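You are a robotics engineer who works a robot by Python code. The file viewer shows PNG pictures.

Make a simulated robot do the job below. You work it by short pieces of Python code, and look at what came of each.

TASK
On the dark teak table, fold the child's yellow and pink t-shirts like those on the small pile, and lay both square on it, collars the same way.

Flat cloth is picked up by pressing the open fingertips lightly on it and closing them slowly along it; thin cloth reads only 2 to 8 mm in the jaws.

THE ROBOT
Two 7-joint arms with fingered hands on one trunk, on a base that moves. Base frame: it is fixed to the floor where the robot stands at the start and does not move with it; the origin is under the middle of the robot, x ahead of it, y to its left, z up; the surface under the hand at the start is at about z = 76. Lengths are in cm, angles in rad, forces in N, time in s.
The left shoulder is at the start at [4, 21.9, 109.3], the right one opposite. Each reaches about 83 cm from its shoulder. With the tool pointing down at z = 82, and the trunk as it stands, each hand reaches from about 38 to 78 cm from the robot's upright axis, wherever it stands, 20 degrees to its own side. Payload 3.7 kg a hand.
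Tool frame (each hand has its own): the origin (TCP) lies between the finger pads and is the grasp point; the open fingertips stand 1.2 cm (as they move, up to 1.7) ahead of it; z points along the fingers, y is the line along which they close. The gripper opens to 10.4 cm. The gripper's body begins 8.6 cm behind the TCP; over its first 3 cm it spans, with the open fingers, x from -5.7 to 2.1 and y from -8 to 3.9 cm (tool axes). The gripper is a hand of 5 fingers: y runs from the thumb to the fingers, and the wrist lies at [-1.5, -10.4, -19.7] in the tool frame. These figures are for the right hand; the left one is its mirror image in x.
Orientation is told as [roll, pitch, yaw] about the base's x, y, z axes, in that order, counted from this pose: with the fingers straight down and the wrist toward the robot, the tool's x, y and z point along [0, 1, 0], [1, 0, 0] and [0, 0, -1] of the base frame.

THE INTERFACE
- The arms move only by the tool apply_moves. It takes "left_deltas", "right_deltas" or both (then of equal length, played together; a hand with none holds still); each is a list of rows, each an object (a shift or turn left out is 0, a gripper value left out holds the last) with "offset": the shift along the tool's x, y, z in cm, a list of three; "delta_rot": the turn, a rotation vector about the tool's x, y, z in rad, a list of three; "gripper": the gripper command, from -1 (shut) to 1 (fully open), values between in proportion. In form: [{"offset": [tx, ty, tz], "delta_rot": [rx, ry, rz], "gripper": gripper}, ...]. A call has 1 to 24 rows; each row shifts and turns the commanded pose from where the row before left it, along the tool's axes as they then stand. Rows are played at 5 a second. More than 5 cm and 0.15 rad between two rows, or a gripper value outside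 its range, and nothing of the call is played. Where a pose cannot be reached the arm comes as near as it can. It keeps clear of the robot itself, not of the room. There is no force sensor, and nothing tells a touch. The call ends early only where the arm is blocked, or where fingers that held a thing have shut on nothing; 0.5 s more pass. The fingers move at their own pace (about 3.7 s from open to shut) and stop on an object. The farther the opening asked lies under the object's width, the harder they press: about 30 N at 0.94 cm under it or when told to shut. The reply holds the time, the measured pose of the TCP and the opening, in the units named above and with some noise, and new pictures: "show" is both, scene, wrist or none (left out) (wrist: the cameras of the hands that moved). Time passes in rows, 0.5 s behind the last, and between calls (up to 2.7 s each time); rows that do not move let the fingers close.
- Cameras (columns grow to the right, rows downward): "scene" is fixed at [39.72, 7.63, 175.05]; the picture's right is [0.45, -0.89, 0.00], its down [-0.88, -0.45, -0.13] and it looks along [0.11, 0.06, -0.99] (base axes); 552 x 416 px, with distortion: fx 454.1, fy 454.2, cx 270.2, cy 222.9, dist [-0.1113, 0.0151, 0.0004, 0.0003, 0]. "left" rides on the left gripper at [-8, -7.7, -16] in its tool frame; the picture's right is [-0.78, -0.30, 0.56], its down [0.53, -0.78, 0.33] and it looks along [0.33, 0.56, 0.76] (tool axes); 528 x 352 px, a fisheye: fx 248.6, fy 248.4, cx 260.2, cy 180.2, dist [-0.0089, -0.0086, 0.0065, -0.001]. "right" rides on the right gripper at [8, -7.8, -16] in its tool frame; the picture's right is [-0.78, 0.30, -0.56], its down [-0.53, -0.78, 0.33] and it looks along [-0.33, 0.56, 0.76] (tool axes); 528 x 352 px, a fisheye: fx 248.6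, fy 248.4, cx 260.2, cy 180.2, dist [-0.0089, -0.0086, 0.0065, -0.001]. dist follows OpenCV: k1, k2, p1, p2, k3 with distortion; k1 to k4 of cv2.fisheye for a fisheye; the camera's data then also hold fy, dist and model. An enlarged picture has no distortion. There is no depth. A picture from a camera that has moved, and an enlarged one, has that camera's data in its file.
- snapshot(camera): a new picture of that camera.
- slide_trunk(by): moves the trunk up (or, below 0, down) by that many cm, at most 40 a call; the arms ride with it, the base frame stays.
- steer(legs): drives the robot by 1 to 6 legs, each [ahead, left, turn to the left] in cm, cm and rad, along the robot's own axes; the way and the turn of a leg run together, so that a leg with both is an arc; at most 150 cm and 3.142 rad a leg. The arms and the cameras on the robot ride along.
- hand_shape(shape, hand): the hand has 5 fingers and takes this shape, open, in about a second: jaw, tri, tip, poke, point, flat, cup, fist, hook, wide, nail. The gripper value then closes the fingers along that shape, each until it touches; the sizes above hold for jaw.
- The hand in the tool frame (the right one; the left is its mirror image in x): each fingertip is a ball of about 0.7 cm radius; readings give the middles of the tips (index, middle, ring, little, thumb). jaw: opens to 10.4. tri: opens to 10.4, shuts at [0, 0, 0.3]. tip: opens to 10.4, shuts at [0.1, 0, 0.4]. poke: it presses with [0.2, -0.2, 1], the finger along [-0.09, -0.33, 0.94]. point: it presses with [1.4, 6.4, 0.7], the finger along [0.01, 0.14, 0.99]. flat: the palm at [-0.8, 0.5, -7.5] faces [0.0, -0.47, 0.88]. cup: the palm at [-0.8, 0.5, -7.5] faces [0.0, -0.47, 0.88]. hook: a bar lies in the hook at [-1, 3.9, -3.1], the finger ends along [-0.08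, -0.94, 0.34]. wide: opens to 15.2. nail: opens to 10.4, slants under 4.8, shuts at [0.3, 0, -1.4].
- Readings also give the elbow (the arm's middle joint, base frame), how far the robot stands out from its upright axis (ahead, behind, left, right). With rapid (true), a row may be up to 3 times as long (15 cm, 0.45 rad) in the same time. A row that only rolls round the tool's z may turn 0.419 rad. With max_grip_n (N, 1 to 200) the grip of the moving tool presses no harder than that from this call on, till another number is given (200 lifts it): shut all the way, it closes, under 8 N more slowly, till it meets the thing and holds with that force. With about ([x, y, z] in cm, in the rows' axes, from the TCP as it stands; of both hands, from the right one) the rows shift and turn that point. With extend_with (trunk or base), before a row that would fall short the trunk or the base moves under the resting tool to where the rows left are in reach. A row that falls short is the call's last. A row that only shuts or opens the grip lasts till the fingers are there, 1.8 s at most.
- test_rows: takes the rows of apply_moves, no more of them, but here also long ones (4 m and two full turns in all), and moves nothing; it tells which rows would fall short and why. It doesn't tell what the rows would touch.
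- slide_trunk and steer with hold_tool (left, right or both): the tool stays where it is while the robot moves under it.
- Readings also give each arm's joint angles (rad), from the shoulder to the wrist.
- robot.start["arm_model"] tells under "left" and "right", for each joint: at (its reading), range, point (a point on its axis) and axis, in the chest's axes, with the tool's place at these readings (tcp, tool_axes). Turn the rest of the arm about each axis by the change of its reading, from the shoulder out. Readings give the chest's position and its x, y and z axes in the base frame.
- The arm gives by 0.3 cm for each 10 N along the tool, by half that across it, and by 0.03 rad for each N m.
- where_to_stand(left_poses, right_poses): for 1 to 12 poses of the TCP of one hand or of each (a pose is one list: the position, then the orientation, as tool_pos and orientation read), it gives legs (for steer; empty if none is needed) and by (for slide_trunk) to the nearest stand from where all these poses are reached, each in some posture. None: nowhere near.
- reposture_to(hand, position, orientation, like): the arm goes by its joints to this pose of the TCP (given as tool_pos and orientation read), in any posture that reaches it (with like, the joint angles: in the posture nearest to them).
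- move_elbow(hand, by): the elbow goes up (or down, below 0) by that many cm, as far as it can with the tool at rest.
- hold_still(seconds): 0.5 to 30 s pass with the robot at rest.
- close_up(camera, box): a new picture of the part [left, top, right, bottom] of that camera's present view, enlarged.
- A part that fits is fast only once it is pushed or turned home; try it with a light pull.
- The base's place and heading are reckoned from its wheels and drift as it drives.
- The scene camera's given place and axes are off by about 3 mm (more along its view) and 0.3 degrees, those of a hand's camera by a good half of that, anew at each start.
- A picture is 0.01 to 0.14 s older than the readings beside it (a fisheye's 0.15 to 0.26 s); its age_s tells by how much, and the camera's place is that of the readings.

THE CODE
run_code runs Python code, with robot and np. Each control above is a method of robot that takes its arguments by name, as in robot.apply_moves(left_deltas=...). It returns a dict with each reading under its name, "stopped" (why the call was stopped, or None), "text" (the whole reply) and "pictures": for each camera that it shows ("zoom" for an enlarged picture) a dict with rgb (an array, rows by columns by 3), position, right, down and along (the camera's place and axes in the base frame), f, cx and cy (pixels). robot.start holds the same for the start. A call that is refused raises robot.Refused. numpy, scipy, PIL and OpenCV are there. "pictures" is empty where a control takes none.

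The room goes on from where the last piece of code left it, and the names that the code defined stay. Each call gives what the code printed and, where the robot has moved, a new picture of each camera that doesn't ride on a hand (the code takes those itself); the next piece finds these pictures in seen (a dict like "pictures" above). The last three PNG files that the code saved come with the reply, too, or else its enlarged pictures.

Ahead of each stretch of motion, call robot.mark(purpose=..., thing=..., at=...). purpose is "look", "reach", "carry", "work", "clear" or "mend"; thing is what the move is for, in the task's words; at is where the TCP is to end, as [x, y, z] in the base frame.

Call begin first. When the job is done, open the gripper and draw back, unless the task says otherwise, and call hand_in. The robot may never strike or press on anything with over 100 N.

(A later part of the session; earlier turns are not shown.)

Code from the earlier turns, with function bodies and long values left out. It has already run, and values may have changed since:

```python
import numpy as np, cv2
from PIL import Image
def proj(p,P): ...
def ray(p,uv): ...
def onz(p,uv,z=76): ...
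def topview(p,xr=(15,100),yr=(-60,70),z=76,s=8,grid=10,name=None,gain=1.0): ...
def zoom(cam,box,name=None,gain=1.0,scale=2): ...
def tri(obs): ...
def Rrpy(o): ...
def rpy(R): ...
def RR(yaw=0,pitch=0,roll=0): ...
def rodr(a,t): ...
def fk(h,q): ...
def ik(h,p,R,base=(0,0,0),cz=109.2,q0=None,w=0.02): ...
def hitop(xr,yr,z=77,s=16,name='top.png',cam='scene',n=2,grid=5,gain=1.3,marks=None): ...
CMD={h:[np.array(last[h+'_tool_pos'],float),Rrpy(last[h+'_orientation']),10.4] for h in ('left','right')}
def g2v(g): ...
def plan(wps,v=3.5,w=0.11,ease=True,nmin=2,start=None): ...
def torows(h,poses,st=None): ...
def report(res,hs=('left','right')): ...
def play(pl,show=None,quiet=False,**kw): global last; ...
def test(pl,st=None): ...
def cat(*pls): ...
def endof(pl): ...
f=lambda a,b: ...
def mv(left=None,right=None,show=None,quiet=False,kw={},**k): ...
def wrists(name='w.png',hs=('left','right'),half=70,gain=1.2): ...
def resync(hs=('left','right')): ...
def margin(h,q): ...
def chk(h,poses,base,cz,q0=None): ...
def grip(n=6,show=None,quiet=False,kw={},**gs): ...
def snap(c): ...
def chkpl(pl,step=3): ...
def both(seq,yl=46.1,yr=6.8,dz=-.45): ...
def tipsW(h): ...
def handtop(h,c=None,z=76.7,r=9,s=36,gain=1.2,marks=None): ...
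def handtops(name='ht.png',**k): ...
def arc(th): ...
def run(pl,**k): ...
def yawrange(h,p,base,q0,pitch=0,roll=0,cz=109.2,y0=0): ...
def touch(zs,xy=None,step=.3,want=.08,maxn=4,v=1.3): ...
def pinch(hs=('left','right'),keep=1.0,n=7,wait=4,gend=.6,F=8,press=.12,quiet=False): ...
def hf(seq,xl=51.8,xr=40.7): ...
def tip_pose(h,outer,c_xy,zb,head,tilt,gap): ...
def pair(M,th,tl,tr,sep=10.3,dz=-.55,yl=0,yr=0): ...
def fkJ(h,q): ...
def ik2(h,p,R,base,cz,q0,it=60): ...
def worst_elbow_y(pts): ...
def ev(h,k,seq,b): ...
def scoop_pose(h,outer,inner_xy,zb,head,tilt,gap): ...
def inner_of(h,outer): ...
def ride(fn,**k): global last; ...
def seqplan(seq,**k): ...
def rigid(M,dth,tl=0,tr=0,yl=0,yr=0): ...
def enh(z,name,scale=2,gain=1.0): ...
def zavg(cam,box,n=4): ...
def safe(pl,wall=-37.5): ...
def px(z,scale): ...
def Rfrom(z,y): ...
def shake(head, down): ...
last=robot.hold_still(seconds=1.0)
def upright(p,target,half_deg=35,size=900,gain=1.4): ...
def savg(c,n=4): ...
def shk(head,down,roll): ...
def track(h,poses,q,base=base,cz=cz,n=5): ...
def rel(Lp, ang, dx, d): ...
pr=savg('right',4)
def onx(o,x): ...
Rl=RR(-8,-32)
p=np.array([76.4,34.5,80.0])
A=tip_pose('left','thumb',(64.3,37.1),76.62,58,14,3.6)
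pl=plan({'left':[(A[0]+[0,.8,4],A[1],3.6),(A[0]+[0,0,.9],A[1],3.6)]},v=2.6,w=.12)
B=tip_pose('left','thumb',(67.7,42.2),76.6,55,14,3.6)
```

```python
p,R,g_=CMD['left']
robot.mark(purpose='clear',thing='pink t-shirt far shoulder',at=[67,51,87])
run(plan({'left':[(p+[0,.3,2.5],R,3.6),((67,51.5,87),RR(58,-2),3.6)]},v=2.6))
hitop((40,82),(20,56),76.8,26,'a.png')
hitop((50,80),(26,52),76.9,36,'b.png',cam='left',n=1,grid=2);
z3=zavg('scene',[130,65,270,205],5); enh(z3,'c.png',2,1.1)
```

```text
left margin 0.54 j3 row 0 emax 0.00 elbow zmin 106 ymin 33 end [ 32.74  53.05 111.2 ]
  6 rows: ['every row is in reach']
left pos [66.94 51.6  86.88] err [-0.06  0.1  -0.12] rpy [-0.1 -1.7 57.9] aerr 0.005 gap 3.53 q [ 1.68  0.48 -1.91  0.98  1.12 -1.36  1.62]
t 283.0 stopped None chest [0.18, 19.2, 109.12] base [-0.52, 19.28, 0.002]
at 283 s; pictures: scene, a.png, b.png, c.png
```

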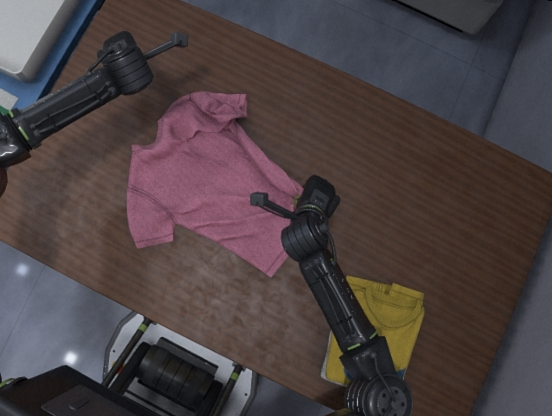

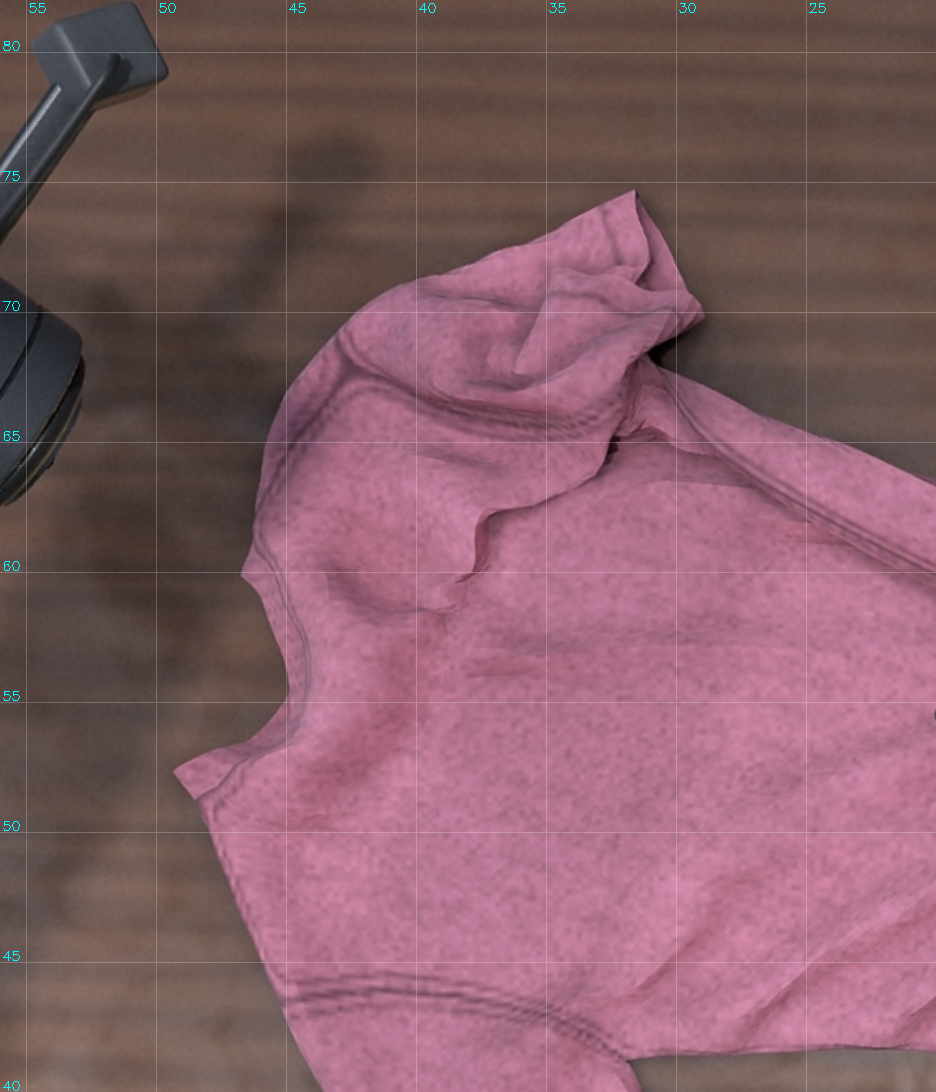

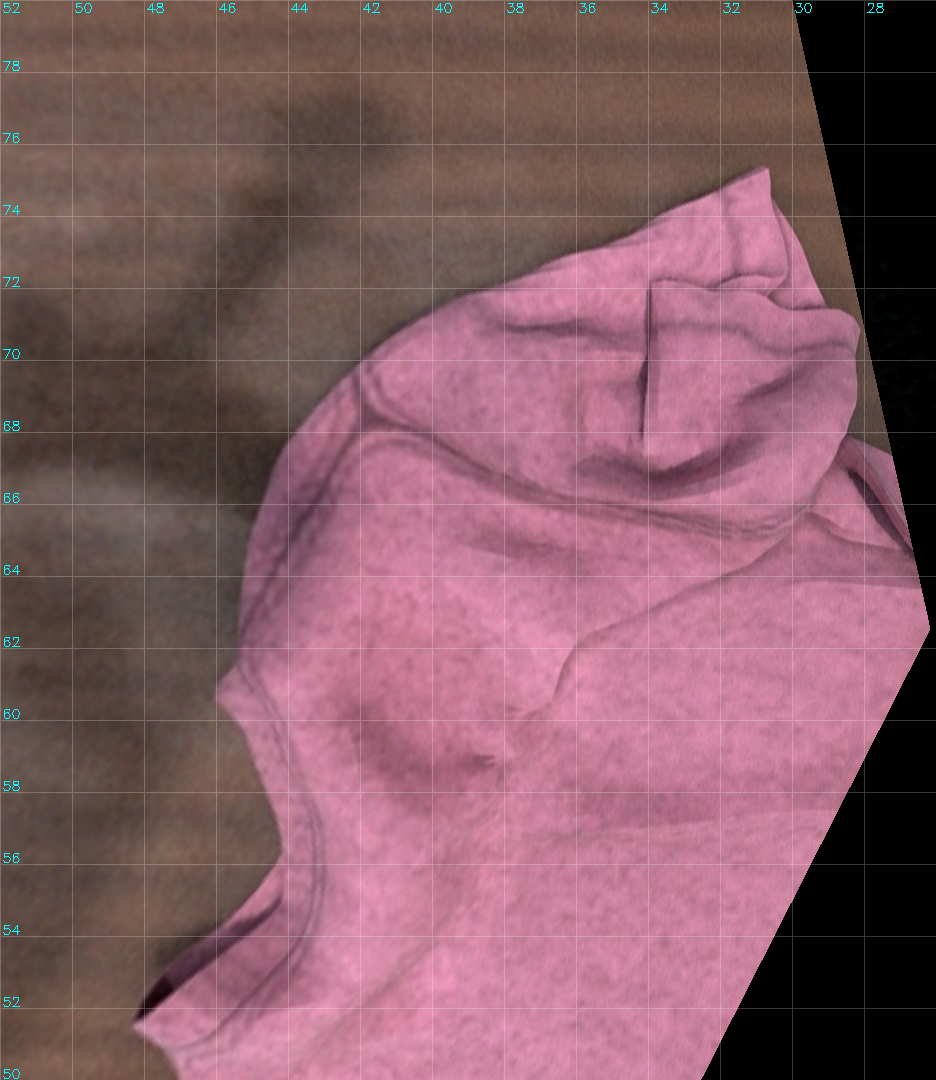

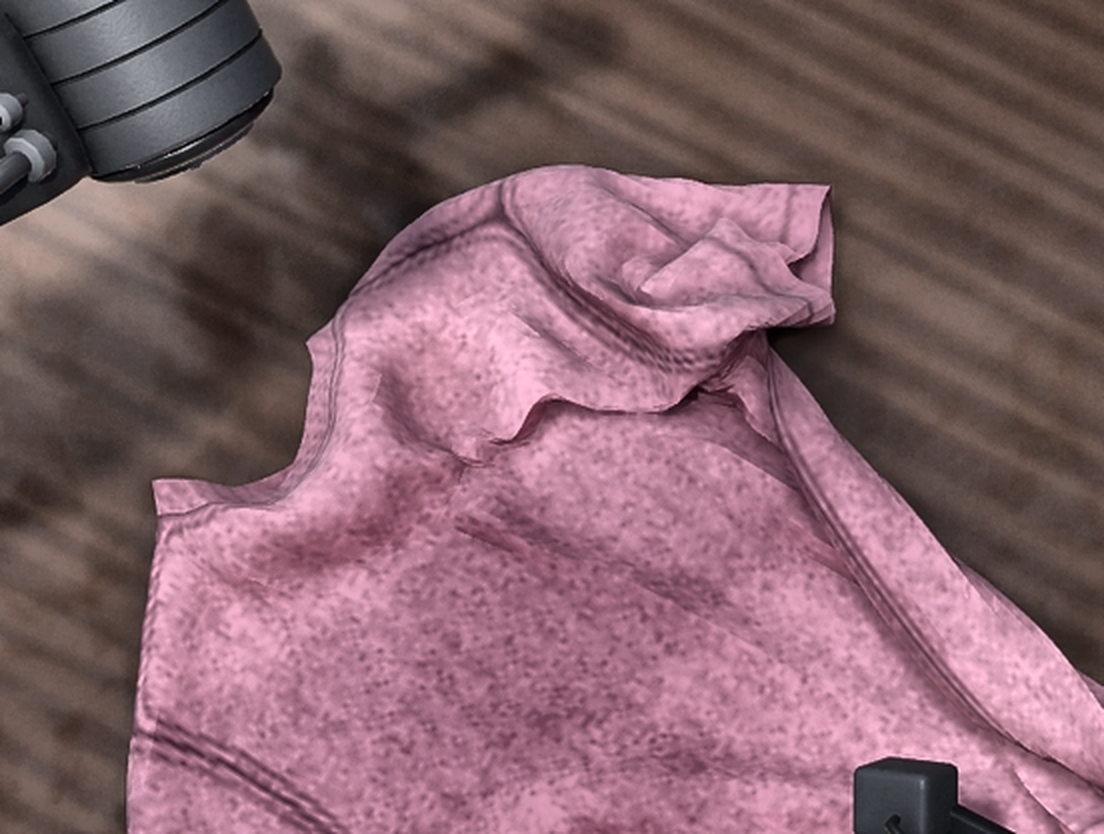

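```python
Rl=RR(22,0); ax=Rl[:,1]; gp=3.5
th=np.array([72.0,32.8,0]); P=th+ax*(gp/2+.72); P[2]=77.75
robot.mark(purpose='reach',thing='pink t-shirt far sleeve',at=list(map(float,P)))
pl=plan({'left':[(P+[-1.2,4,6],RR(30,-2),gp),(P+[0,0,1.2],Rl,gp)]},v=3,w=.12)
pl['left']+=[(P+[0,0,.5],Rl,gp),(P,Rl,gp)]
run(pl)
print(tipsW('left'))
Image.fromarray(handtop('left',z=76.7,r=9)).save('a.png'); wrists('w.png',('left',))
```

```text
left margin 0.10 j4 row 8 emax 1.06 elbow zmin 103 ymin 31 end [ 34.18  36.08 103.02]
  11 rows: ['left hand would fall short: row 8, 9 (row 8: the arm is stretched; short by 0.3 cm and 0.0 rad; the last pose is in reach with the trunk moved by -5.0 cm; with extend_with the robot looks for a place from which the rows are in reach)']
Traceback (most recent call last):
  File "code126", line 6, in <module>
    run(pl)
    ~~~^^^^
  File "code39", line 17, in run
    if not safe(pl): raise RuntimeError('path not safe, not played')
                     ^^^^^^^^^^^^^^^^^^^^^^^^^^^^^^^^^^^^^^^^^^^^^^^
RuntimeError: path not safe, not played
at 283 s; pictures: scene
```

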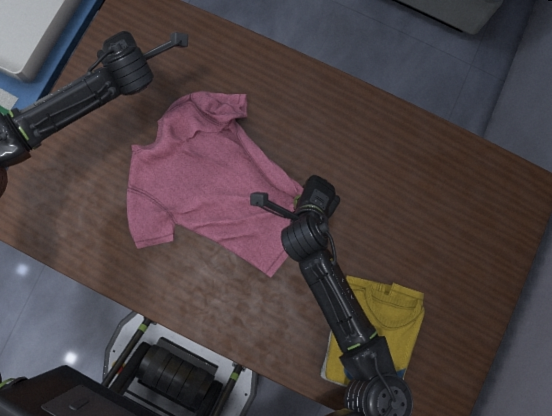

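```python
rng=np.random.default_rng(0)
def best(h,p,R,base,cz,qs):
    out=[]
    for q0 in qs:
        q,e,pts,_=ik2(h,p,R,base,cz,q0)
        if e<.15 and (pts[3][2]>84 or pts[3][0]<12): out.append((round(margin(h,q)[0],2),margin(h,q)[1],q.round(1),pts[3].round(0)))
    return out
ql=np.array(last['left_joint angles']); qr=np.array(last['right_joint angles'])
for (bx,cz_) in [(-.5,109.1),(-.5,103),(4,109.1)]:
    bs=(bx,19.3,0); print('base',bx,'chest',cz_)
    print(' far cuff / near cuff')
    track('left',[(CMD['left'][0],CMD['left'][1]),((74.1,33.6,77.7),RR(22,0)),((79,34,80),RR(10,-25)),((52,33,80),RR(10,5)),((42,40,88),RR(80,0)),((34.5,38.5,77.6),RR(136,0)),((48,38,88),RR(136,0)),((63,37,79),RR(136,-10))],ql,bs,cz_)
    for sgn in (1,-1):
        track('right',[(CMD['right'][0],CMD['right'][1]),((50,8,86),RR(sgn*80,0)),((41,10,77),RR(sgn*165,0)),((48,10,83),RR(sgn*165,0)),((55.5,9,78),RR(sgn*165,-10))],qr,bs,cz_)
```

```text
base -0.5 chest 109.1
 far cuff / near cuff
   left [74. 34. 78.] e1.7 m0.35/j4 elbow [ 35.  40. 104.] q [ 1.45  0.01 -2.03  0.38  1.4  -0.85  1.01]
   left [79 34 80] e0.7 m0.04/j4 elbow [ 35.  40. 104.] q [ 1.43  0.02 -2.22  0.43  0.88 -0.48  1.47]
   left [52 33 80] e0.0 m0.34/j3 elbow [ 31.  55. 115.] q [ 1.83  0.52 -2.22  1.78  1.05 -0.99  1.69]
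   left [42 40 88] e0.0 m0.26/j7 elbow [ 30.  54. 121.] q [ 2.04  0.49 -2.19  1.98  1.57 -1.67  2.74]
   left [34. 38. 78.] e15.8 m0.02/j7 elbow [ 30.  38. 126.] q [ 2.18 -0.06 -2.55  1.89  2.53 -1.01  2.98]
   left [48 38 88] e12.0 m0.02/j3 elbow [ 33.  45. 121.] q [ 2.    0.15 -2.46  1.22  2.28 -1.7   2.98]
   left [63 37 79] e8.2 m0.02/j6 elbow [ 34.  33. 104.] q [ 1.44 -0.21 -2.25  0.05  1.86 -1.99  2.56]
   right [50  8 86] e0.0 m0.88/j6 elbow [ 28. -22. 104.] q [ 1.33  0.72 -1.32  1.55  1.77 -1.13 -0.66]
   right [41 10 77] e0.0 m0.34/j6 elbow [ 33. -13. 102.] q [ 1.32  0.39 -1.57  1.3   1.96 -1.67 -1.97]
   right [48 10 83] e0.0 m0.33/j6 elbow [ 35.  -7. 111.] q [ 1.66  0.18 -2.05  0.91  2.43 -1.68 -2.28]
   right [56.  9. 78.] e5.6 m0.07/j6 elbow [ 35.  -1. 105.] q [ 1.49 -0.01 -2.14  0.35  2.57 -1.86 -2.55]
   right [50  8 86] e0.0 m0.34/j6 elbow [ 34.  -5. 118.] q [ 1.88  0.14 -2.13  1.46  1.62 -1.67  2.6 ]
   right [41 10 77] e15.5 m0.02/j7 elbow [ 33.   2. 119.] q [ 1.95 -0.12 -2.55  1.34  2.84 -1.3   2.98]
   right [48 10 83] e14.7 m0.02/j3 elbow [ 34.   1. 116.] q [ 1.84 -0.09 -2.55  0.89  2.73 -1.68  2.98]
   right [56.  9. 78.] e9.2 m0.02/j7 elbow [ 35.   3. 106.] q [ 1.52 -0.14 -2.3   0.35  2.38 -1.89  2.98]
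base -0.5 chest 103
 far cuff / near cuff
   left [74. 34. 78.] e0.2 m0.13/j4 elbow [ 35.  36. 100.] q [ 1.49 -0.09 -1.76  0.16  1.29 -0.96  0.8 ]
   left [79 34 80] e0.0 m0.31/j4 elbow [ 35.  43. 101.] q [ 1.54  0.13 -2.02  0.64  0.79 -0.62  1.38]
   left [52 33 80] e0.0 m0.54/j3 elbow [ 30.  58. 109.] q [ 1.83  0.61 -1.99  1.82  1.13 -1.17  1.53]
   left [42 40 88] e0.0 m0.34/j6 elbow [ 27.  54. 120.] q [ 2.23  0.47 -2.22  1.97  1.72 -1.67  2.64]
   left [34. 38. 78.] e12.1 m0.02/j7 elbow [ 28.  40. 123.] q [ 2.31  0.01 -2.55  1.92  2.54 -1.15  2.98]
   left [48 38 88] e9.3 m0.02/j3 elbow [ 31.  44. 118.] q [ 2.11  0.15 -2.46  1.21  2.34 -1.8   2.98]
   left [63 37 79] e6.9 m0.02/j6 elbow [ 34.  33. 101.] q [ 1.53 -0.21 -2.25  0.05  1.86 -1.99  2.52]
   right [50  8 86] e0.0 m0.75/j6 elbow [ 29. -22.  99.] q [ 1.4   0.7  -1.22  1.56  1.79 -1.26 -0.6 ]
   right [41 10 77] e0.0 m0.34/j6 elbow [ 33. -14. 101.] q [ 1.5   0.42 -1.66  1.37  2.13 -1.67 -1.93]
   right [48 10 83] e0.0 m0.26/j6 elbow [ 34.  -7. 109.] q [ 1.79  0.19 -2.09  0.94  2.53 -1.74 -2.26]
   right [56.  9. 78.] e5.2 m0.02/j4 elbow [ 35.   3. 100.] q [ 1.5  -0.13 -2.14  0.05  2.57 -1.99 -2.6 ]
   right [50  8 86] e0.0 m0.33/j6 elbow [ 32.  -5. 117.] q [ 2.05  0.12 -2.18  1.46  1.77 -1.67  2.53]
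   right [41 10 77] e13.9 m0.02/j3 elbow [ 32.   1. 117.] q [ 2.08 -0.1  -2.55  1.37  2.84 -1.4   2.98]
   right [48 10 83] e13.3 m0.02/j3 elbow [ 33.   1. 114.] q [ 1.97 -0.09 -2.55  0.92  2.79 -1.77  2.98]
   right [56.  9. 78.] e9.3 m0.02/j3 elbow [ 35.   3. 103.] q [ 1.62 -0.15 -2.32  0.35  2.42 -1.91  2.98]
base 4 chest 109.1
 far cuff / near cuff
   left [74. 34. 78.] e0.0 m0.58/j2 elbow [ 39.  45. 106.] q [ 1.48  0.18 -1.89  0.78  1.11 -0.97  1.26]
   left [79 34 80] e0.0 m0.53/j3 elbow [ 39.  47. 106.] q [ 1.48  0.25 -2.04  0.94  0.49 -0.74  1.71]
   left [52 33 80] e0.0 m0.52/j3 elbow [ 34.  59. 112.] q [ 1.7   0.64 -2.03  1.97  0.92 -1.2   1.72]
   left [42 40 88] e0.0 m0.13/j7 elbow [ 33.  55. 122.] q [ 2.08  0.51 -2.2   2.15  1.6  -1.66  2.88]
   left [34. 38. 78.] e17.0 m0.02/j7 elbow [ 33.  35. 128.] q [ 2.26 -0.16 -2.55  2.08  2.64 -0.84  2.98]
   left [48 38 88] e15.2 m0.02/j3 elbow [ 35.  44. 125.] q [ 2.14  0.14 -2.55  1.48  2.39 -1.55  2.98]
   left [63 37 79] e4.3 m0.02/j7 elbow [ 38.  33. 103.] q [ 1.42 -0.21 -2.25  0.06  1.83 -1.99  2.57]
   right [50  8 86] e0.0 m0.70/j4 elbow [ 30. -25. 104.] q [ 1.34  0.82 -1.37  1.77  1.74 -1.06 -0.55]
   right [41 10 77] e0.0 m0.35/j6 elbow [ 35. -16. 100.] q [ 1.24  0.48 -1.49  1.54  1.9  -1.65 -1.82]
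   right [48 10 83] e0.0 m0.33/j6 elbow [ 38. -12. 108.] q [ 1.55  0.35 -1.76  1.23  2.2  -1.67 -2.04]
   right [56.  9. 78.] e2.1 m0.03/j6 elbow [ 39.  -1. 105.] q [ 1.46 -0.02 -2.16  0.35  2.55 -1.88 -2.55]
   right [50  8 86] e0.0 m0.25/j7 elbow [ 38.  -6. 119.] q [ 1.93  0.17 -2.14  1.66  1.66 -1.66  2.75]
   right [41 10 77] e16.6 m0.02/j7 elbow [ 36.   3. 122.] q [ 2.04 -0.15 -2.55  1.56  2.84 -1.16  2.98]
   right [48 10 83] e16.0 m0.02/j3 elbow [ 37.   1. 121.] q [ 2.01 -0.09 -2.55  1.24  2.84 -1.48  2.98]
   right [56.  9. 78.] e11.9 m0.02/j3 elbow [ 38.   7. 102.] q [ 1.39 -0.26 -2.35  0.06  2.34 -1.99  2.98]
at 283 s; pictures: none, as the robot has not moved
```

```python
print(pr['position'])
Image.fromarray(cv2.resize(np.clip(pr['rgb'][200:352,0:230]*1.8,0,255).astype(np.uint8),None,fx=4.5,fy=4.5,interpolation=cv2.INTER_CUBIC)).save('a.png')
zs=zavg('scene',[20,290,280,416],4); enh(zs,'b.png',2,1.3); print(zs['rgb'].shape)
print(robot.start['text'][:1500])
```

```text
[ 25.54   7.55 130.86]
(417, 552, 3)
t: 0.0
left_tool_pos: [30.94, 38.44, 105.32]
left_orientation: [0.004, -0.007, 0.003]
left_finger_gap: 10.36
left_shape: jaw
left_fingertips: [[-0.59, 5.78, 0.26], [1.07, 5.94, 0.39], [2.81, 6.06, 0.05], [4.41, 5.76, -1.9], [-0.01, -5.89, 0.25]]
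left_joint angles: [0.939, 2.059, -0.48, 2.293, 1.834, -1.159, 0.482]
left_elbow: [-6.31, 50.4, 119.02]
right_tool_pos: [42.7, 3.43, 106.69]
right_orientation: [-0.004, -0.005, 0.002]
right_finger_gap: 10.37
right_shape: jaw
right_fingertips: [[0.59, 5.8, 0.32], [-1.12, 5.85, 0.41], [-2.82, 5.92, 0.04], [-4.31, 5.66, -1.95], [0.06, -5.97, 0.21]]
right_joint angles: [2.007, 0.236, -1.452, 1.824, -1.758, 1.688, -1.578]
right_elbow: [32.31, -27.41, 122.7]
trunk travel left (down, up): [-33.0, 14.1]
robot x, y, heading: [0.12, -0.38, -0.004]
stands out: [50.0, 38.0, 58.0, 33.0]
chest position: [0.05, 0.21, 109.22]
chest axes: [[1.0, 0.0, -0.0004], [0.0, 1.0, -0.0018], [0.0004, 0.0018, 1.0]]
at 283 s; pictures: a.png, b.png
```

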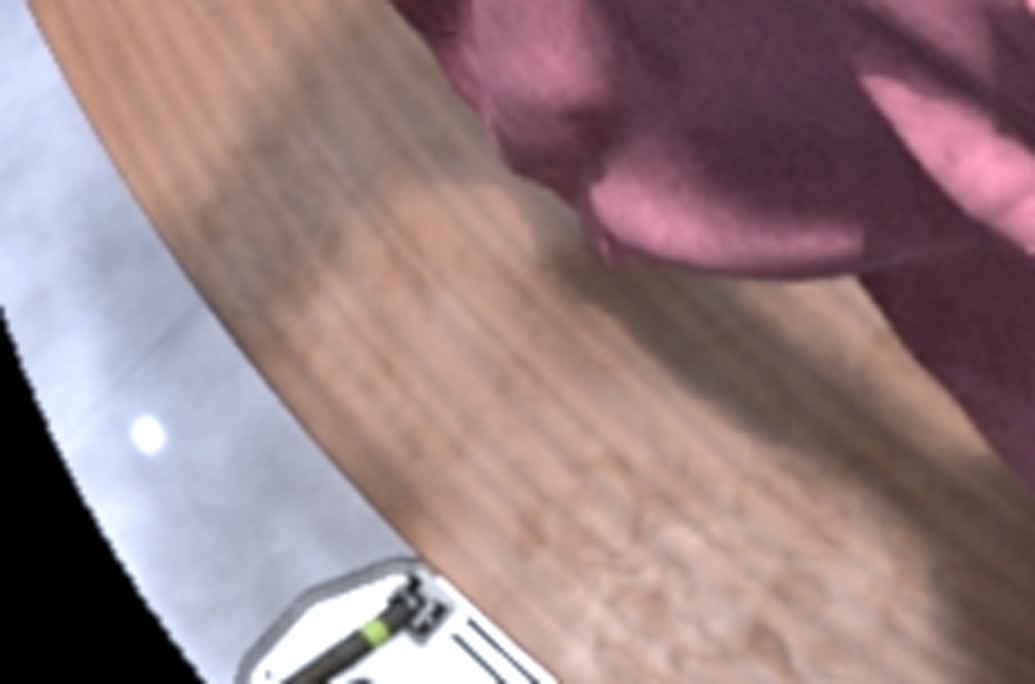

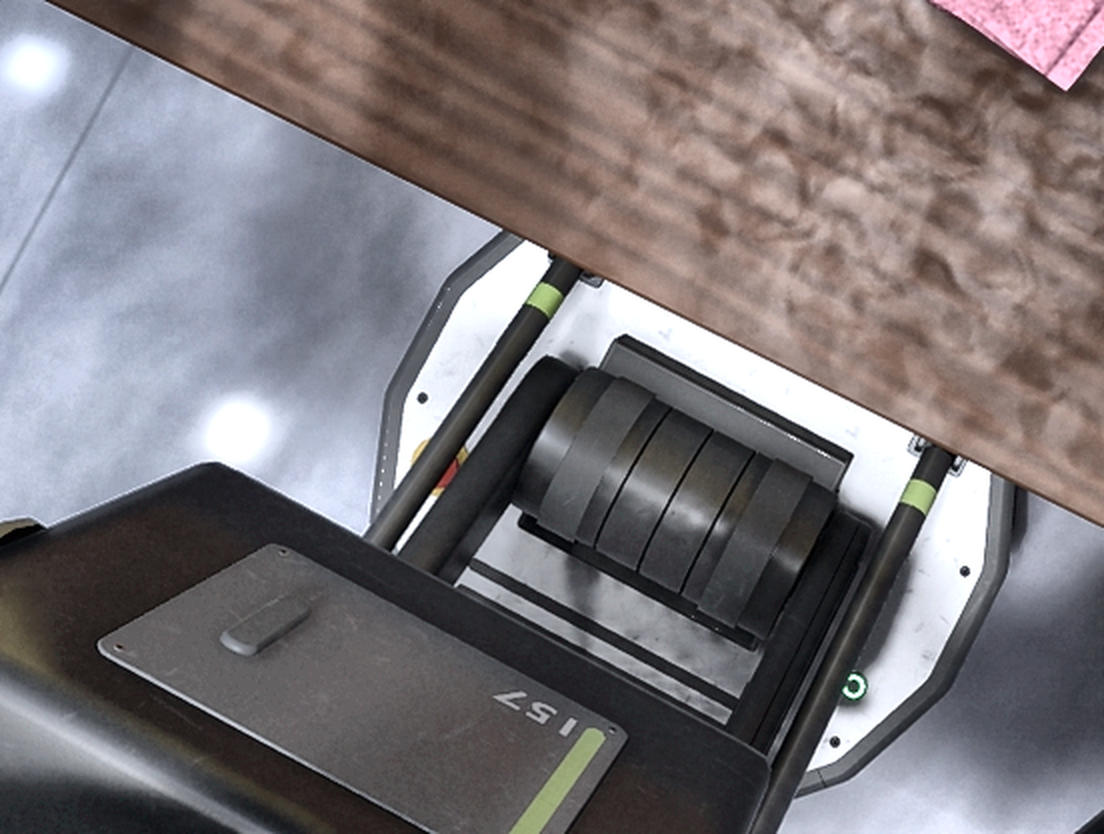

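```python
g=px(zs,2)
for nm,(u1,u2) in dict(trunk=((203,463),(770,765)),rods=((545,298),(920,495))).items():
    for zz in (30,45,60,70,80,90):
        a1=onz(*g(*u1),z=zz)[0]; a2=onz(*g(*u2),z=zz)[0]; print(nm,zz,a1.round(1),a2.round(1),'mid y %.1f'%((a1[1]+a2[1])/2))
```

```text
trunk 30 [-15.   54.3  30. ] [-14.6   4.9  30. ] mid y 29.6
trunk 45 [-9.3 49.4 45. ] [-9.   5.2 45. ] mid y 27.3
trunk 60 [-3.6 44.6 60. ] [-3.4  5.5 60. ] mid y 25.0
trunk 70 [ 0.1 41.4 70. ] [ 0.4  5.7 70. ] mid y 23.5
trunk 80 [ 3.9 38.2 80. ] [ 4.1  5.8 80. ] mid y 22.0
trunk 90 [ 7.7 35.  90. ] [ 7.9  6.  90. ] mid y 20.5
rods 30 [ 7.9 36.8 30. ] [ 8.   3.9 30. ] mid y 20.4
rods 45 [11.2 33.8 45. ] [11.3  4.3 45. ] mid y 19.1
rods 60 [14.5 30.8 60. ] [14.6  4.7 60. ] mid y 17.7
rods 70 [16.7 28.8 70. ] [16.8  4.9 70. ] mid y 16.9
rods 80 [18.9 26.8 80. ] [18.9  5.2 80. ] mid y 16.0
rods 90 [21.1 24.7 90. ] [21.1  5.5 90. ] mid y 15.1
at 283 s; pictures: none, as the robot has not moved
```

```python
robot.mark(purpose='reach',thing='pink t-shirt far sleeve',at=list(map(float,P)))
last=robot.steer(legs=[[5,0,0]],hold_tool='right')
print(last['text'])
resync(); print(CMD)
hitop((52,80),(26,52),76.9,36,'b.png',cam='left',n=1,grid=2);
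```

```text
t: 284.9
left_tool_pos: [71.8, 51.71, 86.93]
left_orientation: [-0.002, -0.032, 1.012]
left_finger_gap: 3.53
left_shape: jaw
left_fingertips: [[-0.62, 2.47, 0.4], [1.15, 2.47, 0.4], [2.76, 2.62, 0.09], [4.31, 2.73, -1.18], [-0.02, -2.58, 0.33]]
left_joint angles: [1.676, 0.482, -1.911, 0.981, 1.121, -1.36, 1.616]
left_elbow: [37.7, 54.09, 111.49]
right_tool_pos: [58.55, 8.65, 78.24]
right_orientation: [0.139, 0.053, -0.088]
right_finger_gap: 0.86
right_shape: jaw
right_fingertips: [[0.57, 1.01, 0.39], [-1.02, 1.01, 0.32], [-2.73, 0.75, 0.02], [-4.24, 0.85, -1.16], [0.08, -0.59, 0.12]]
right_joint angles: [1.15, 0.632, -1.367, 1.758, 0.705, -1.257, 1.309]
right_elbow: [33.4, -19.91, 98.59]
trunk travel left (down, up): [-32.9, 14.3]
robot x, y, heading: [4.76, 19.33, 0.003]
stands out: [71.0, 38.0, 42.0, 46.0]
chest position: [5.06, 19.22, 109.13]
chest axes: [[1.0, -0.0003, -0.0023], [0.0003, 1.0, -0.0003], [0.0023, 0.0003, 1.0]]
{'left': [array([71.8 , 51.71, 86.93]), array([[-0.85,  0.53,  0.02],
       [ 0.53,  0.85,  0.03],
       [-0.  ,  0.03, -1.  ]]), np.float64(3.6)], 'right': [array([58.55,  8.65, 78.24]), array([[ 0.09,  0.99, -0.04],
       [ 0.99, -0.09,  0.14],
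       [ 0.14, -0.05, -0.99]]), np.float64(0.0)]}
at 285 s; pictures: scene, b.png
```

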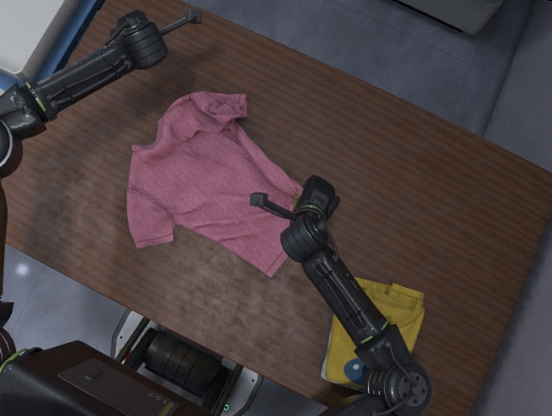

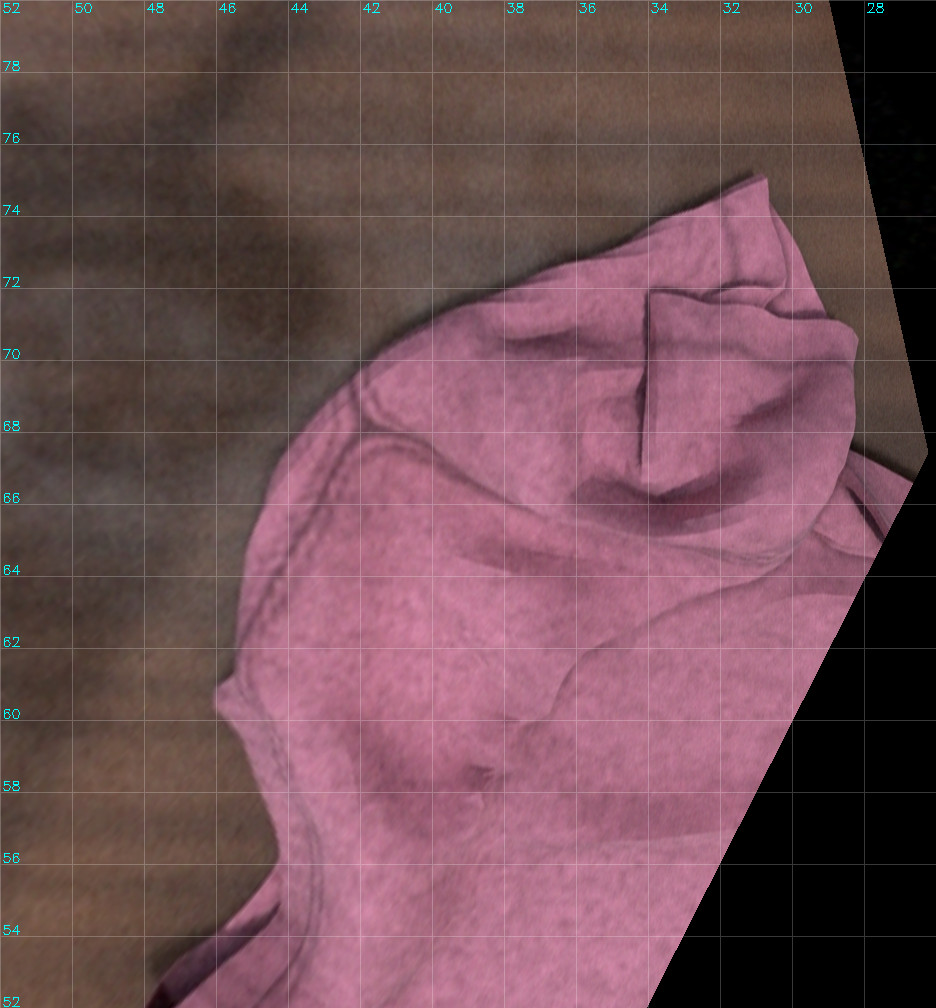

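```python
th=np.array([71.9,32.8,0]); P=th+ax*(gp/2+.72); P[2]=77.75
robot.mark(purpose='reach',thing='pink t-shirt far sleeve',at=list(map(float,P)))
pl=plan({'left':[(P+[0,3,5.5],RR(29,-1),gp),(P+[0,0,1.2],Rl,gp)]},v=3,w=.12)
pl['left']+=[(P+[0,0,.5],Rl,gp),(P,Rl,gp)]
run(pl)
print(tipsW('left'))
Image.fromarray(handtop('left',z=76.7,r=9)).save('a.png'); wrists('w.png',('left',))
```

```text
left margin 0.61 j2 row 9 emax 0.00 elbow zmin 106 ymin 31 end [ 39.92  45.75 106.  ]
  10 rows: ['every row is in reach']
left pos [74.25 33.63 77.8 ] err [ 0.06 -0.1   0.05] rpy [ 0.  0. 22.] aerr 0.000 gap 3.57 q [ 1.49  0.22 -1.89  0.87  1.07 -1.    1.31]
t 287.2 stopped None chest [5.09, 19.14, 109.17] base [4.76, 19.33, 0.003]
[[76.77 33.98 77.4 ]
 [76.11 35.62 77.4 ]
 [75.53 37.07 77.88]
 [75.17 38.65 78.98]
 [71.87 32.64 77.47]]
at 287 s; pictures: scene, _t.png, a.png, w.png
```

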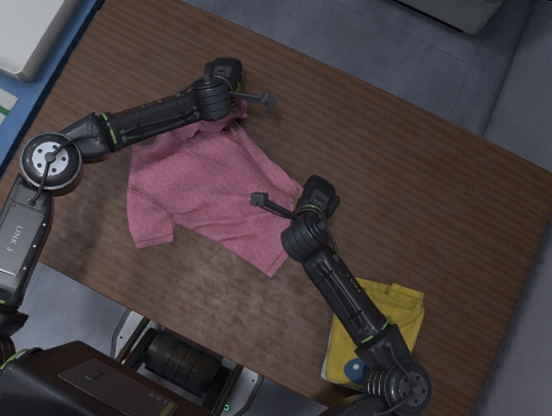

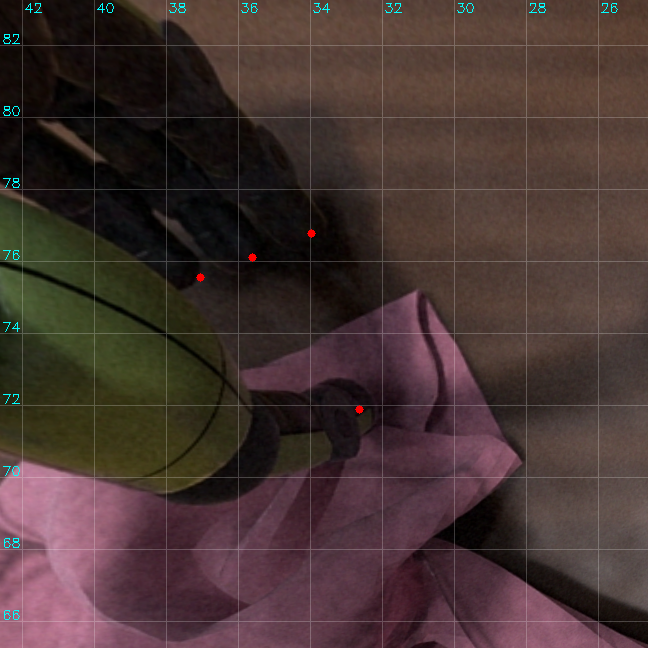

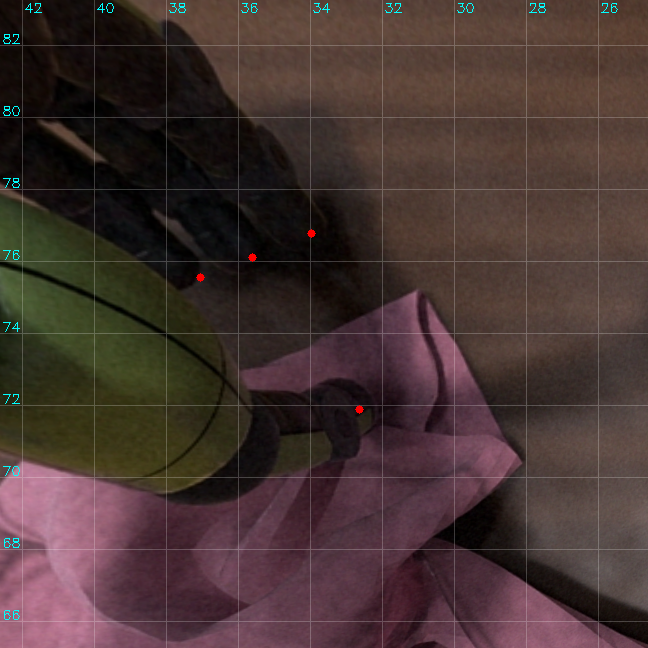

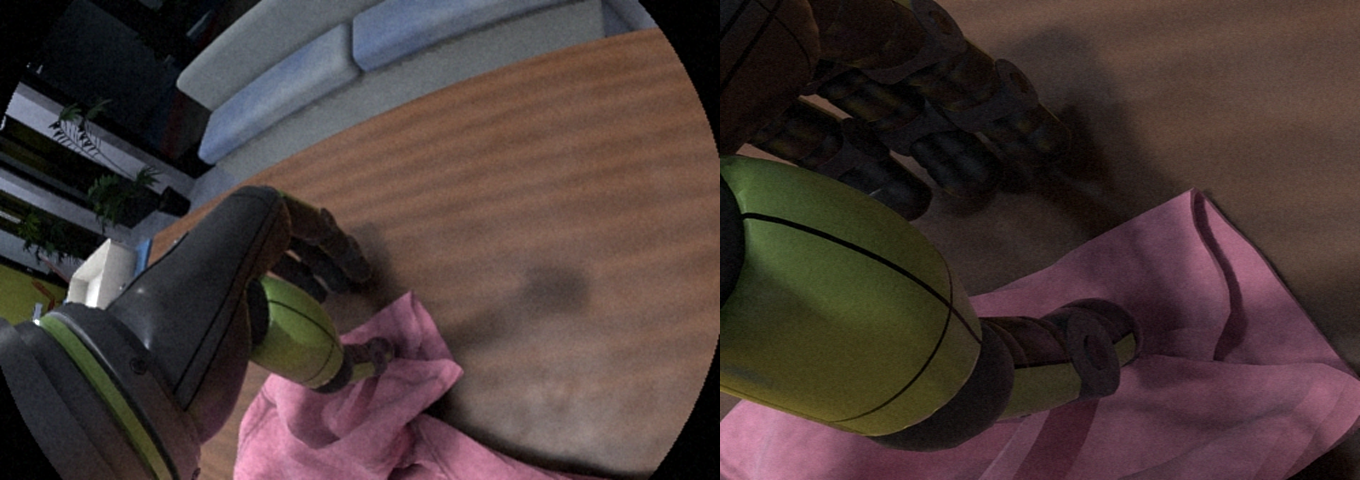

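```python
touch({'left':77.45},maxn=3,want=.1)
pinch(('left',),keep=1.0)
wrists('w.png',('left',))
```

```text
left margin 0.60 j2 row 1 emax 0.00 elbow zmin 106 ymin 31 end [ 39.9   45.69 105.73]
  2 rows: ['every row is in reach']
{'left': (77.45, 0.23)}
left pos [74.23 33.62 77.68] err [ 0.04 -0.11  0.23] rpy [ 0.   0.1 22. ] aerr 0.002 gap 3.55 q [ 1.49  0.22 -1.89  0.86  1.08 -1.    1.31]
t 288.0 stopped None chest [5.02, 19.12, 109.15] base [4.76, 19.33, 0.003]
left pos [72.95 33.07 77.55] err [ 0.1  -0.11 -0.01] rpy [ 0.  0. 22.] aerr 0.000 gap 0.51 q [ 1.5   0.25 -1.9   0.96  1.04 -1.03  1.38]
t 290.9 stopped None chest [5.09, 19.14, 109.17] base [4.76, 19.33, 0.003]
left [[-0.58, 0.5, 0.26], [1.08, 0.69, 0.29], [2.82, 0.28, 0.06], [4.26, 0.45, -1.2], [-0.14, -0.42, -0.01]]
at 291 s; pictures: scene, w.png
```

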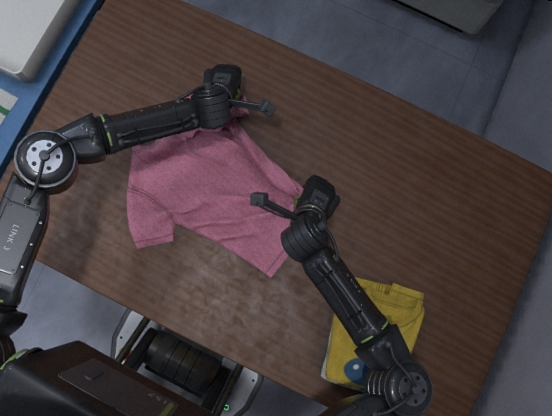

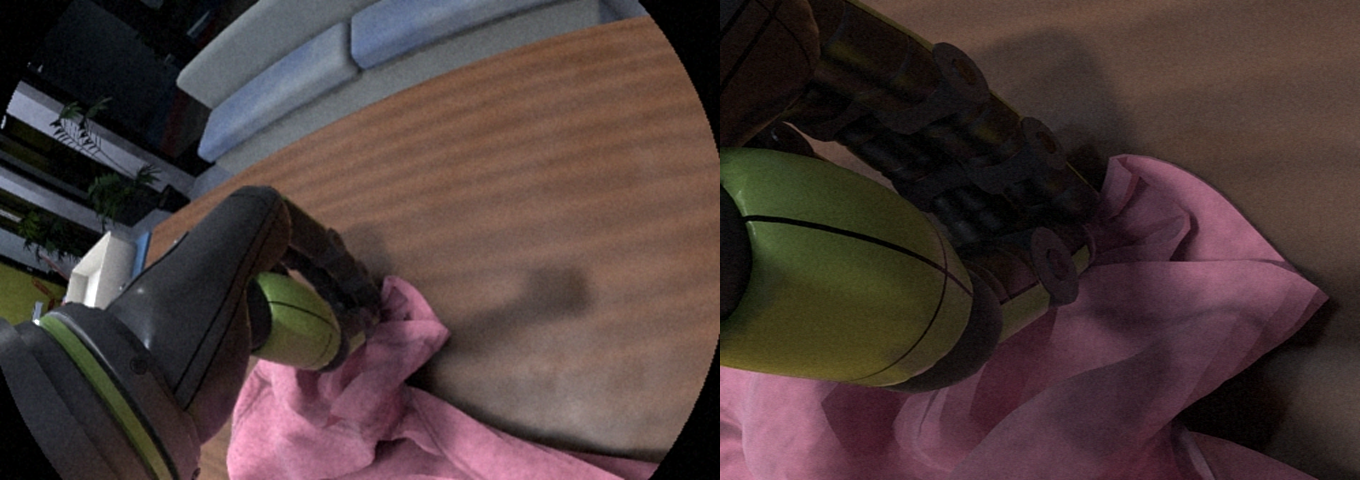

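```python
pp=snap('left'); c=proj(pp,np.array(last['left_tool_pos']))
z=zavg('left',[int(c[0]-35),int(c[1]-35),int(c[0]+45),int(c[1]+45)],6); enh(z,'a.png',2,1.5)
```

```text
at 291 s; pictures: a.png
```

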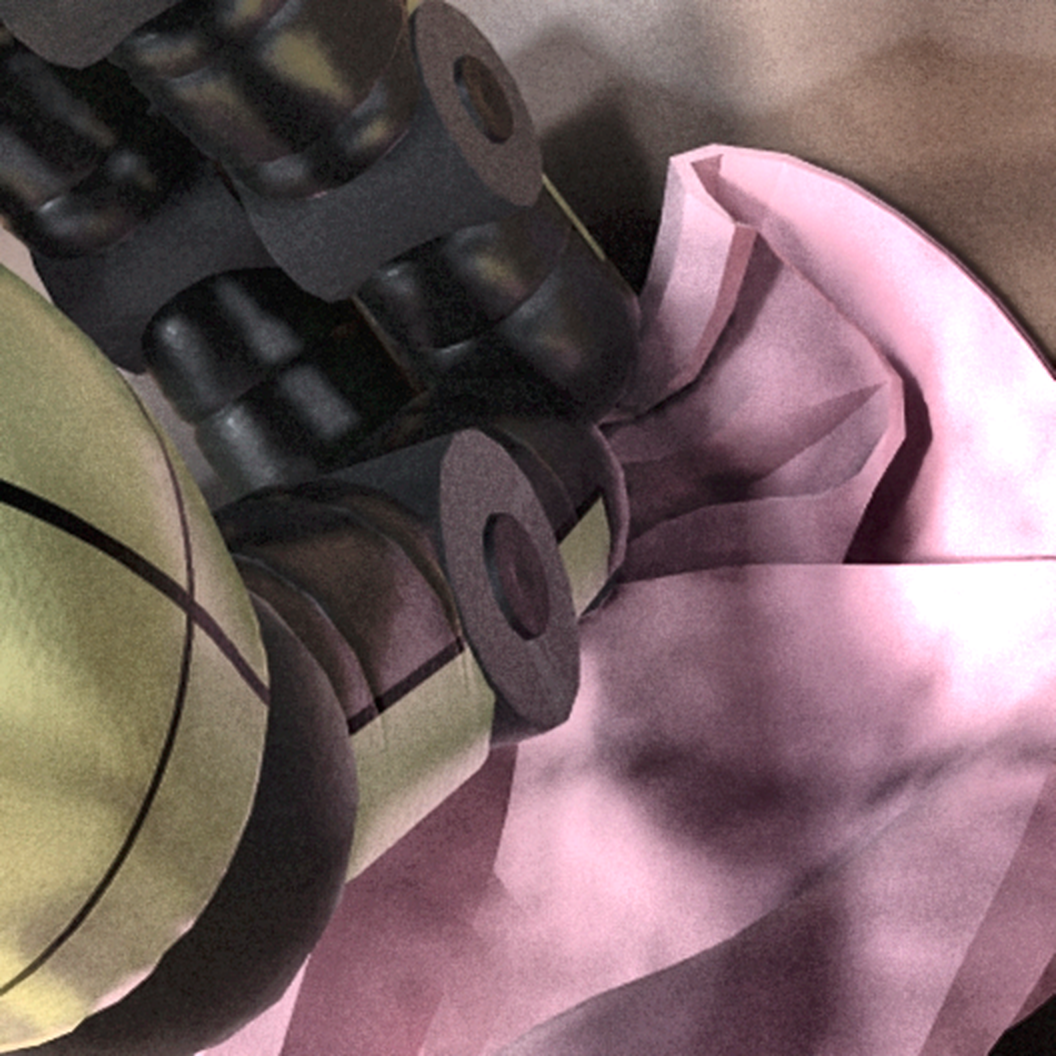

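```python
robot.mark(purpose='reach',thing='pink t-shirt far sleeve',at=[73,33.2,79.2])
p,R,_=CMD['left']
run(plan({'left':[(p+[0.3,0.1,1.7],R,0)]},v=1.0))
print(last['left_fingertips'])
pp=snap('left'); c=proj(pp,np.array(last['left_tool_pos']))
z=zavg('left',[int(c[0]-50),int(c[1]-40),int(c[0]+70),int(c[1]+80)],6); enh(z,'a.png',2,1.4)
Image.fromarray(handtop('left',z=76.9,r=9)).save('b.png')
```

```text
left margin 0.64 j2 row 0 emax 0.00 elbow zmin 107 ymin 31 end [ 39.81  46.96 107.08]
  2 rows: ['every row is in reach']
left pos [73.23 33.21 79.21] err [ 0.08 -0.07 -0.05] rpy [ 0.   0.  22.1] aerr 0.002 gap 0.32 q [ 1.52  0.26 -1.88  0.97  1.06 -1.05  1.36]
t 291.7 stopped None chest [5.11, 19.15, 109.17] base [4.76, 19.33, 0.003]
[[-0.56, 0.56, 0.25], [1.15, 0.45, 0.26], [2.71, 0.19, -0.08], [4.21, 0.36, -1.14], [0.07, -0.32, 0.03]]
at 292 s; pictures: scene, a.png, _t.png, b.png
```

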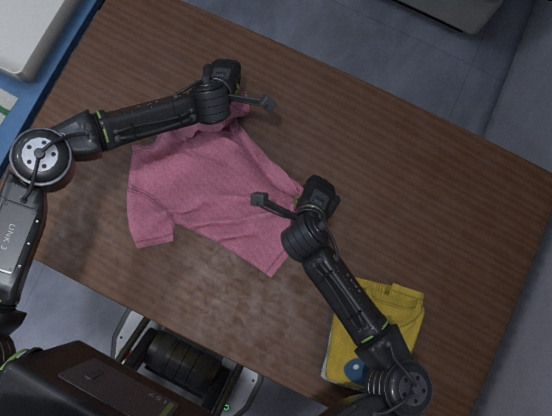

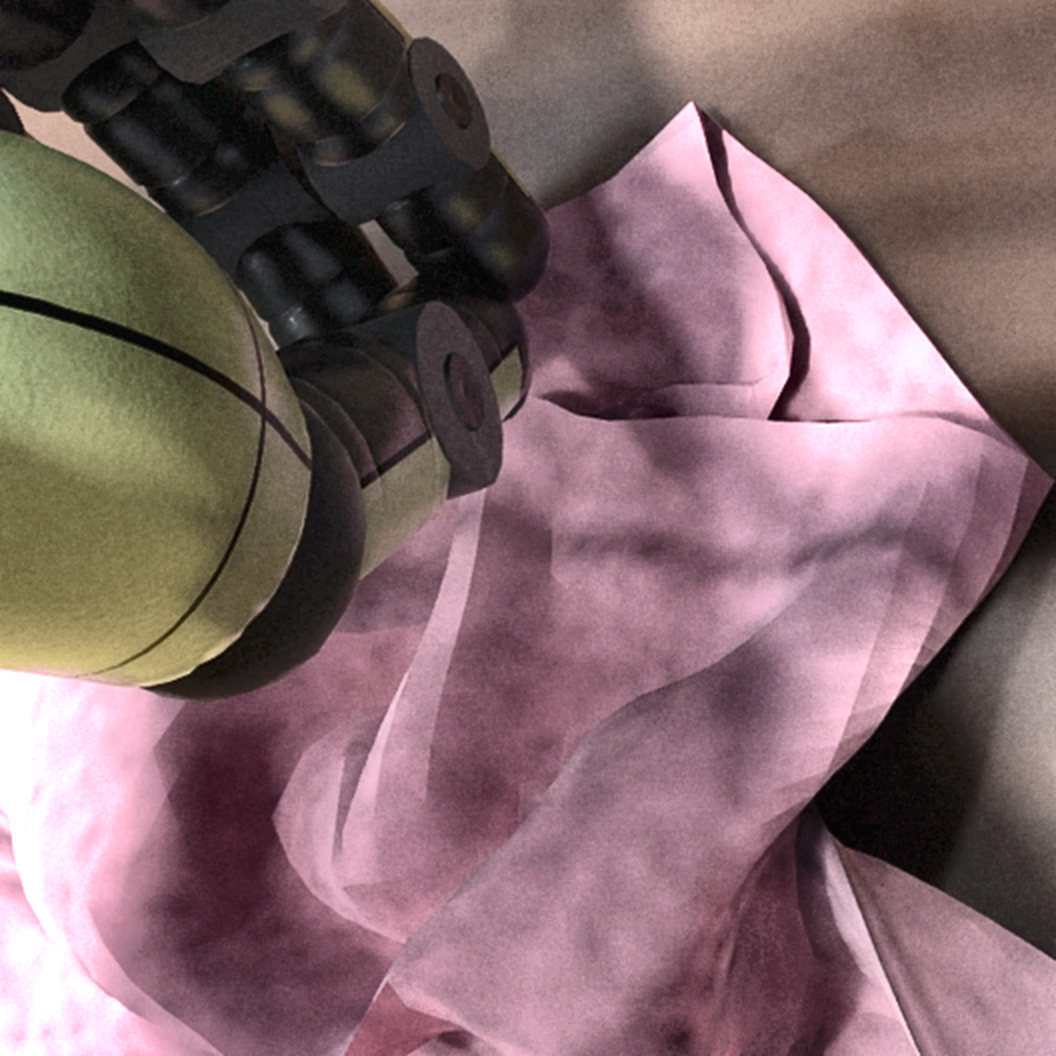

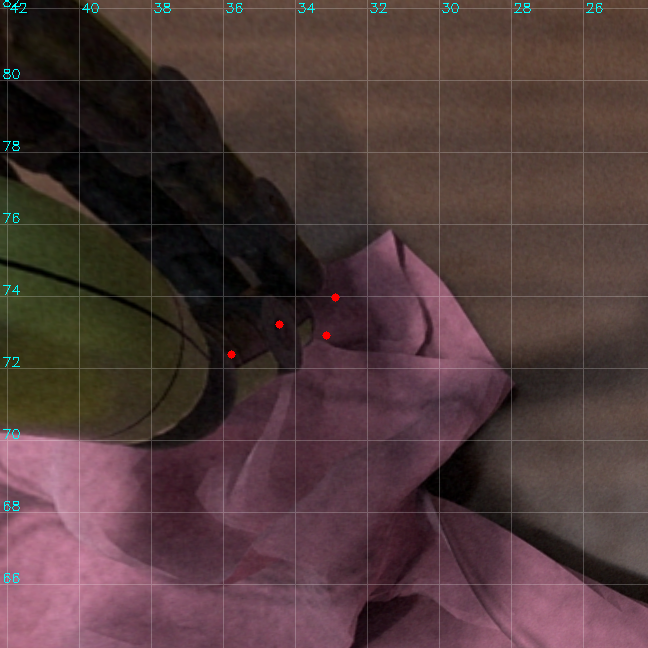

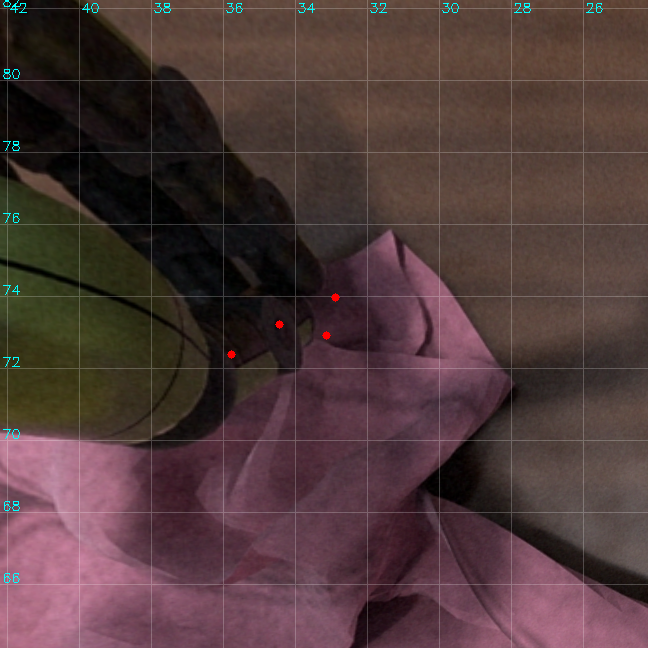

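```python
gp=4.5; Rl=RR(22,-1); ax=RR(22,0)[:,1]
th=np.array([70.3,32.4,0]); P=th+ax*(gp/2+.72); P[2]=77.62
robot.mark(purpose='mend',thing='pink t-shirt far sleeve',at=list(map(float,P)))
p=CMD['left'][0]
rows=[(p+(P+[0,0,2.0]-p)*u_,Rl,gp*u_) for u_ in np.linspace(0,1,8)[1:]]+[(P+[0,0,1.1],Rl,gp),(P+[0,0,.4],Rl,gp),(P,Rl,gp)]
run({'left':rows})
print(tipsW('left'))
Image.fromarray(handtop('left',z=76.9,r=9)).save('b.png')
```

```text
left margin 0.65 j2 row 9 emax 0.00 elbow zmin 106 ymin 31 end [ 39.72  47.03 106.18]
  10 rows: ['every row is in reach']
left pos [73.15 33.5  77.68] err [ 0.1  -0.01  0.06] rpy [ 0.1 -1.  22. ] aerr 0.002 gap 4.39 q [ 1.5   0.26 -1.89  0.97  1.01 -1.03  1.39]
t 295.6 stopped None chest [5.07, 19.15, 109.17] base [4.76, 19.33, 0.003]
[[76.17 33.98 77.33]
 [75.45 35.61 77.36]
 [74.88 37.26 77.72]
 [74.43 38.68 78.92]
 [70.25 32.29 77.36]]
at 296 s; pictures: scene, _t.png, b.png
```

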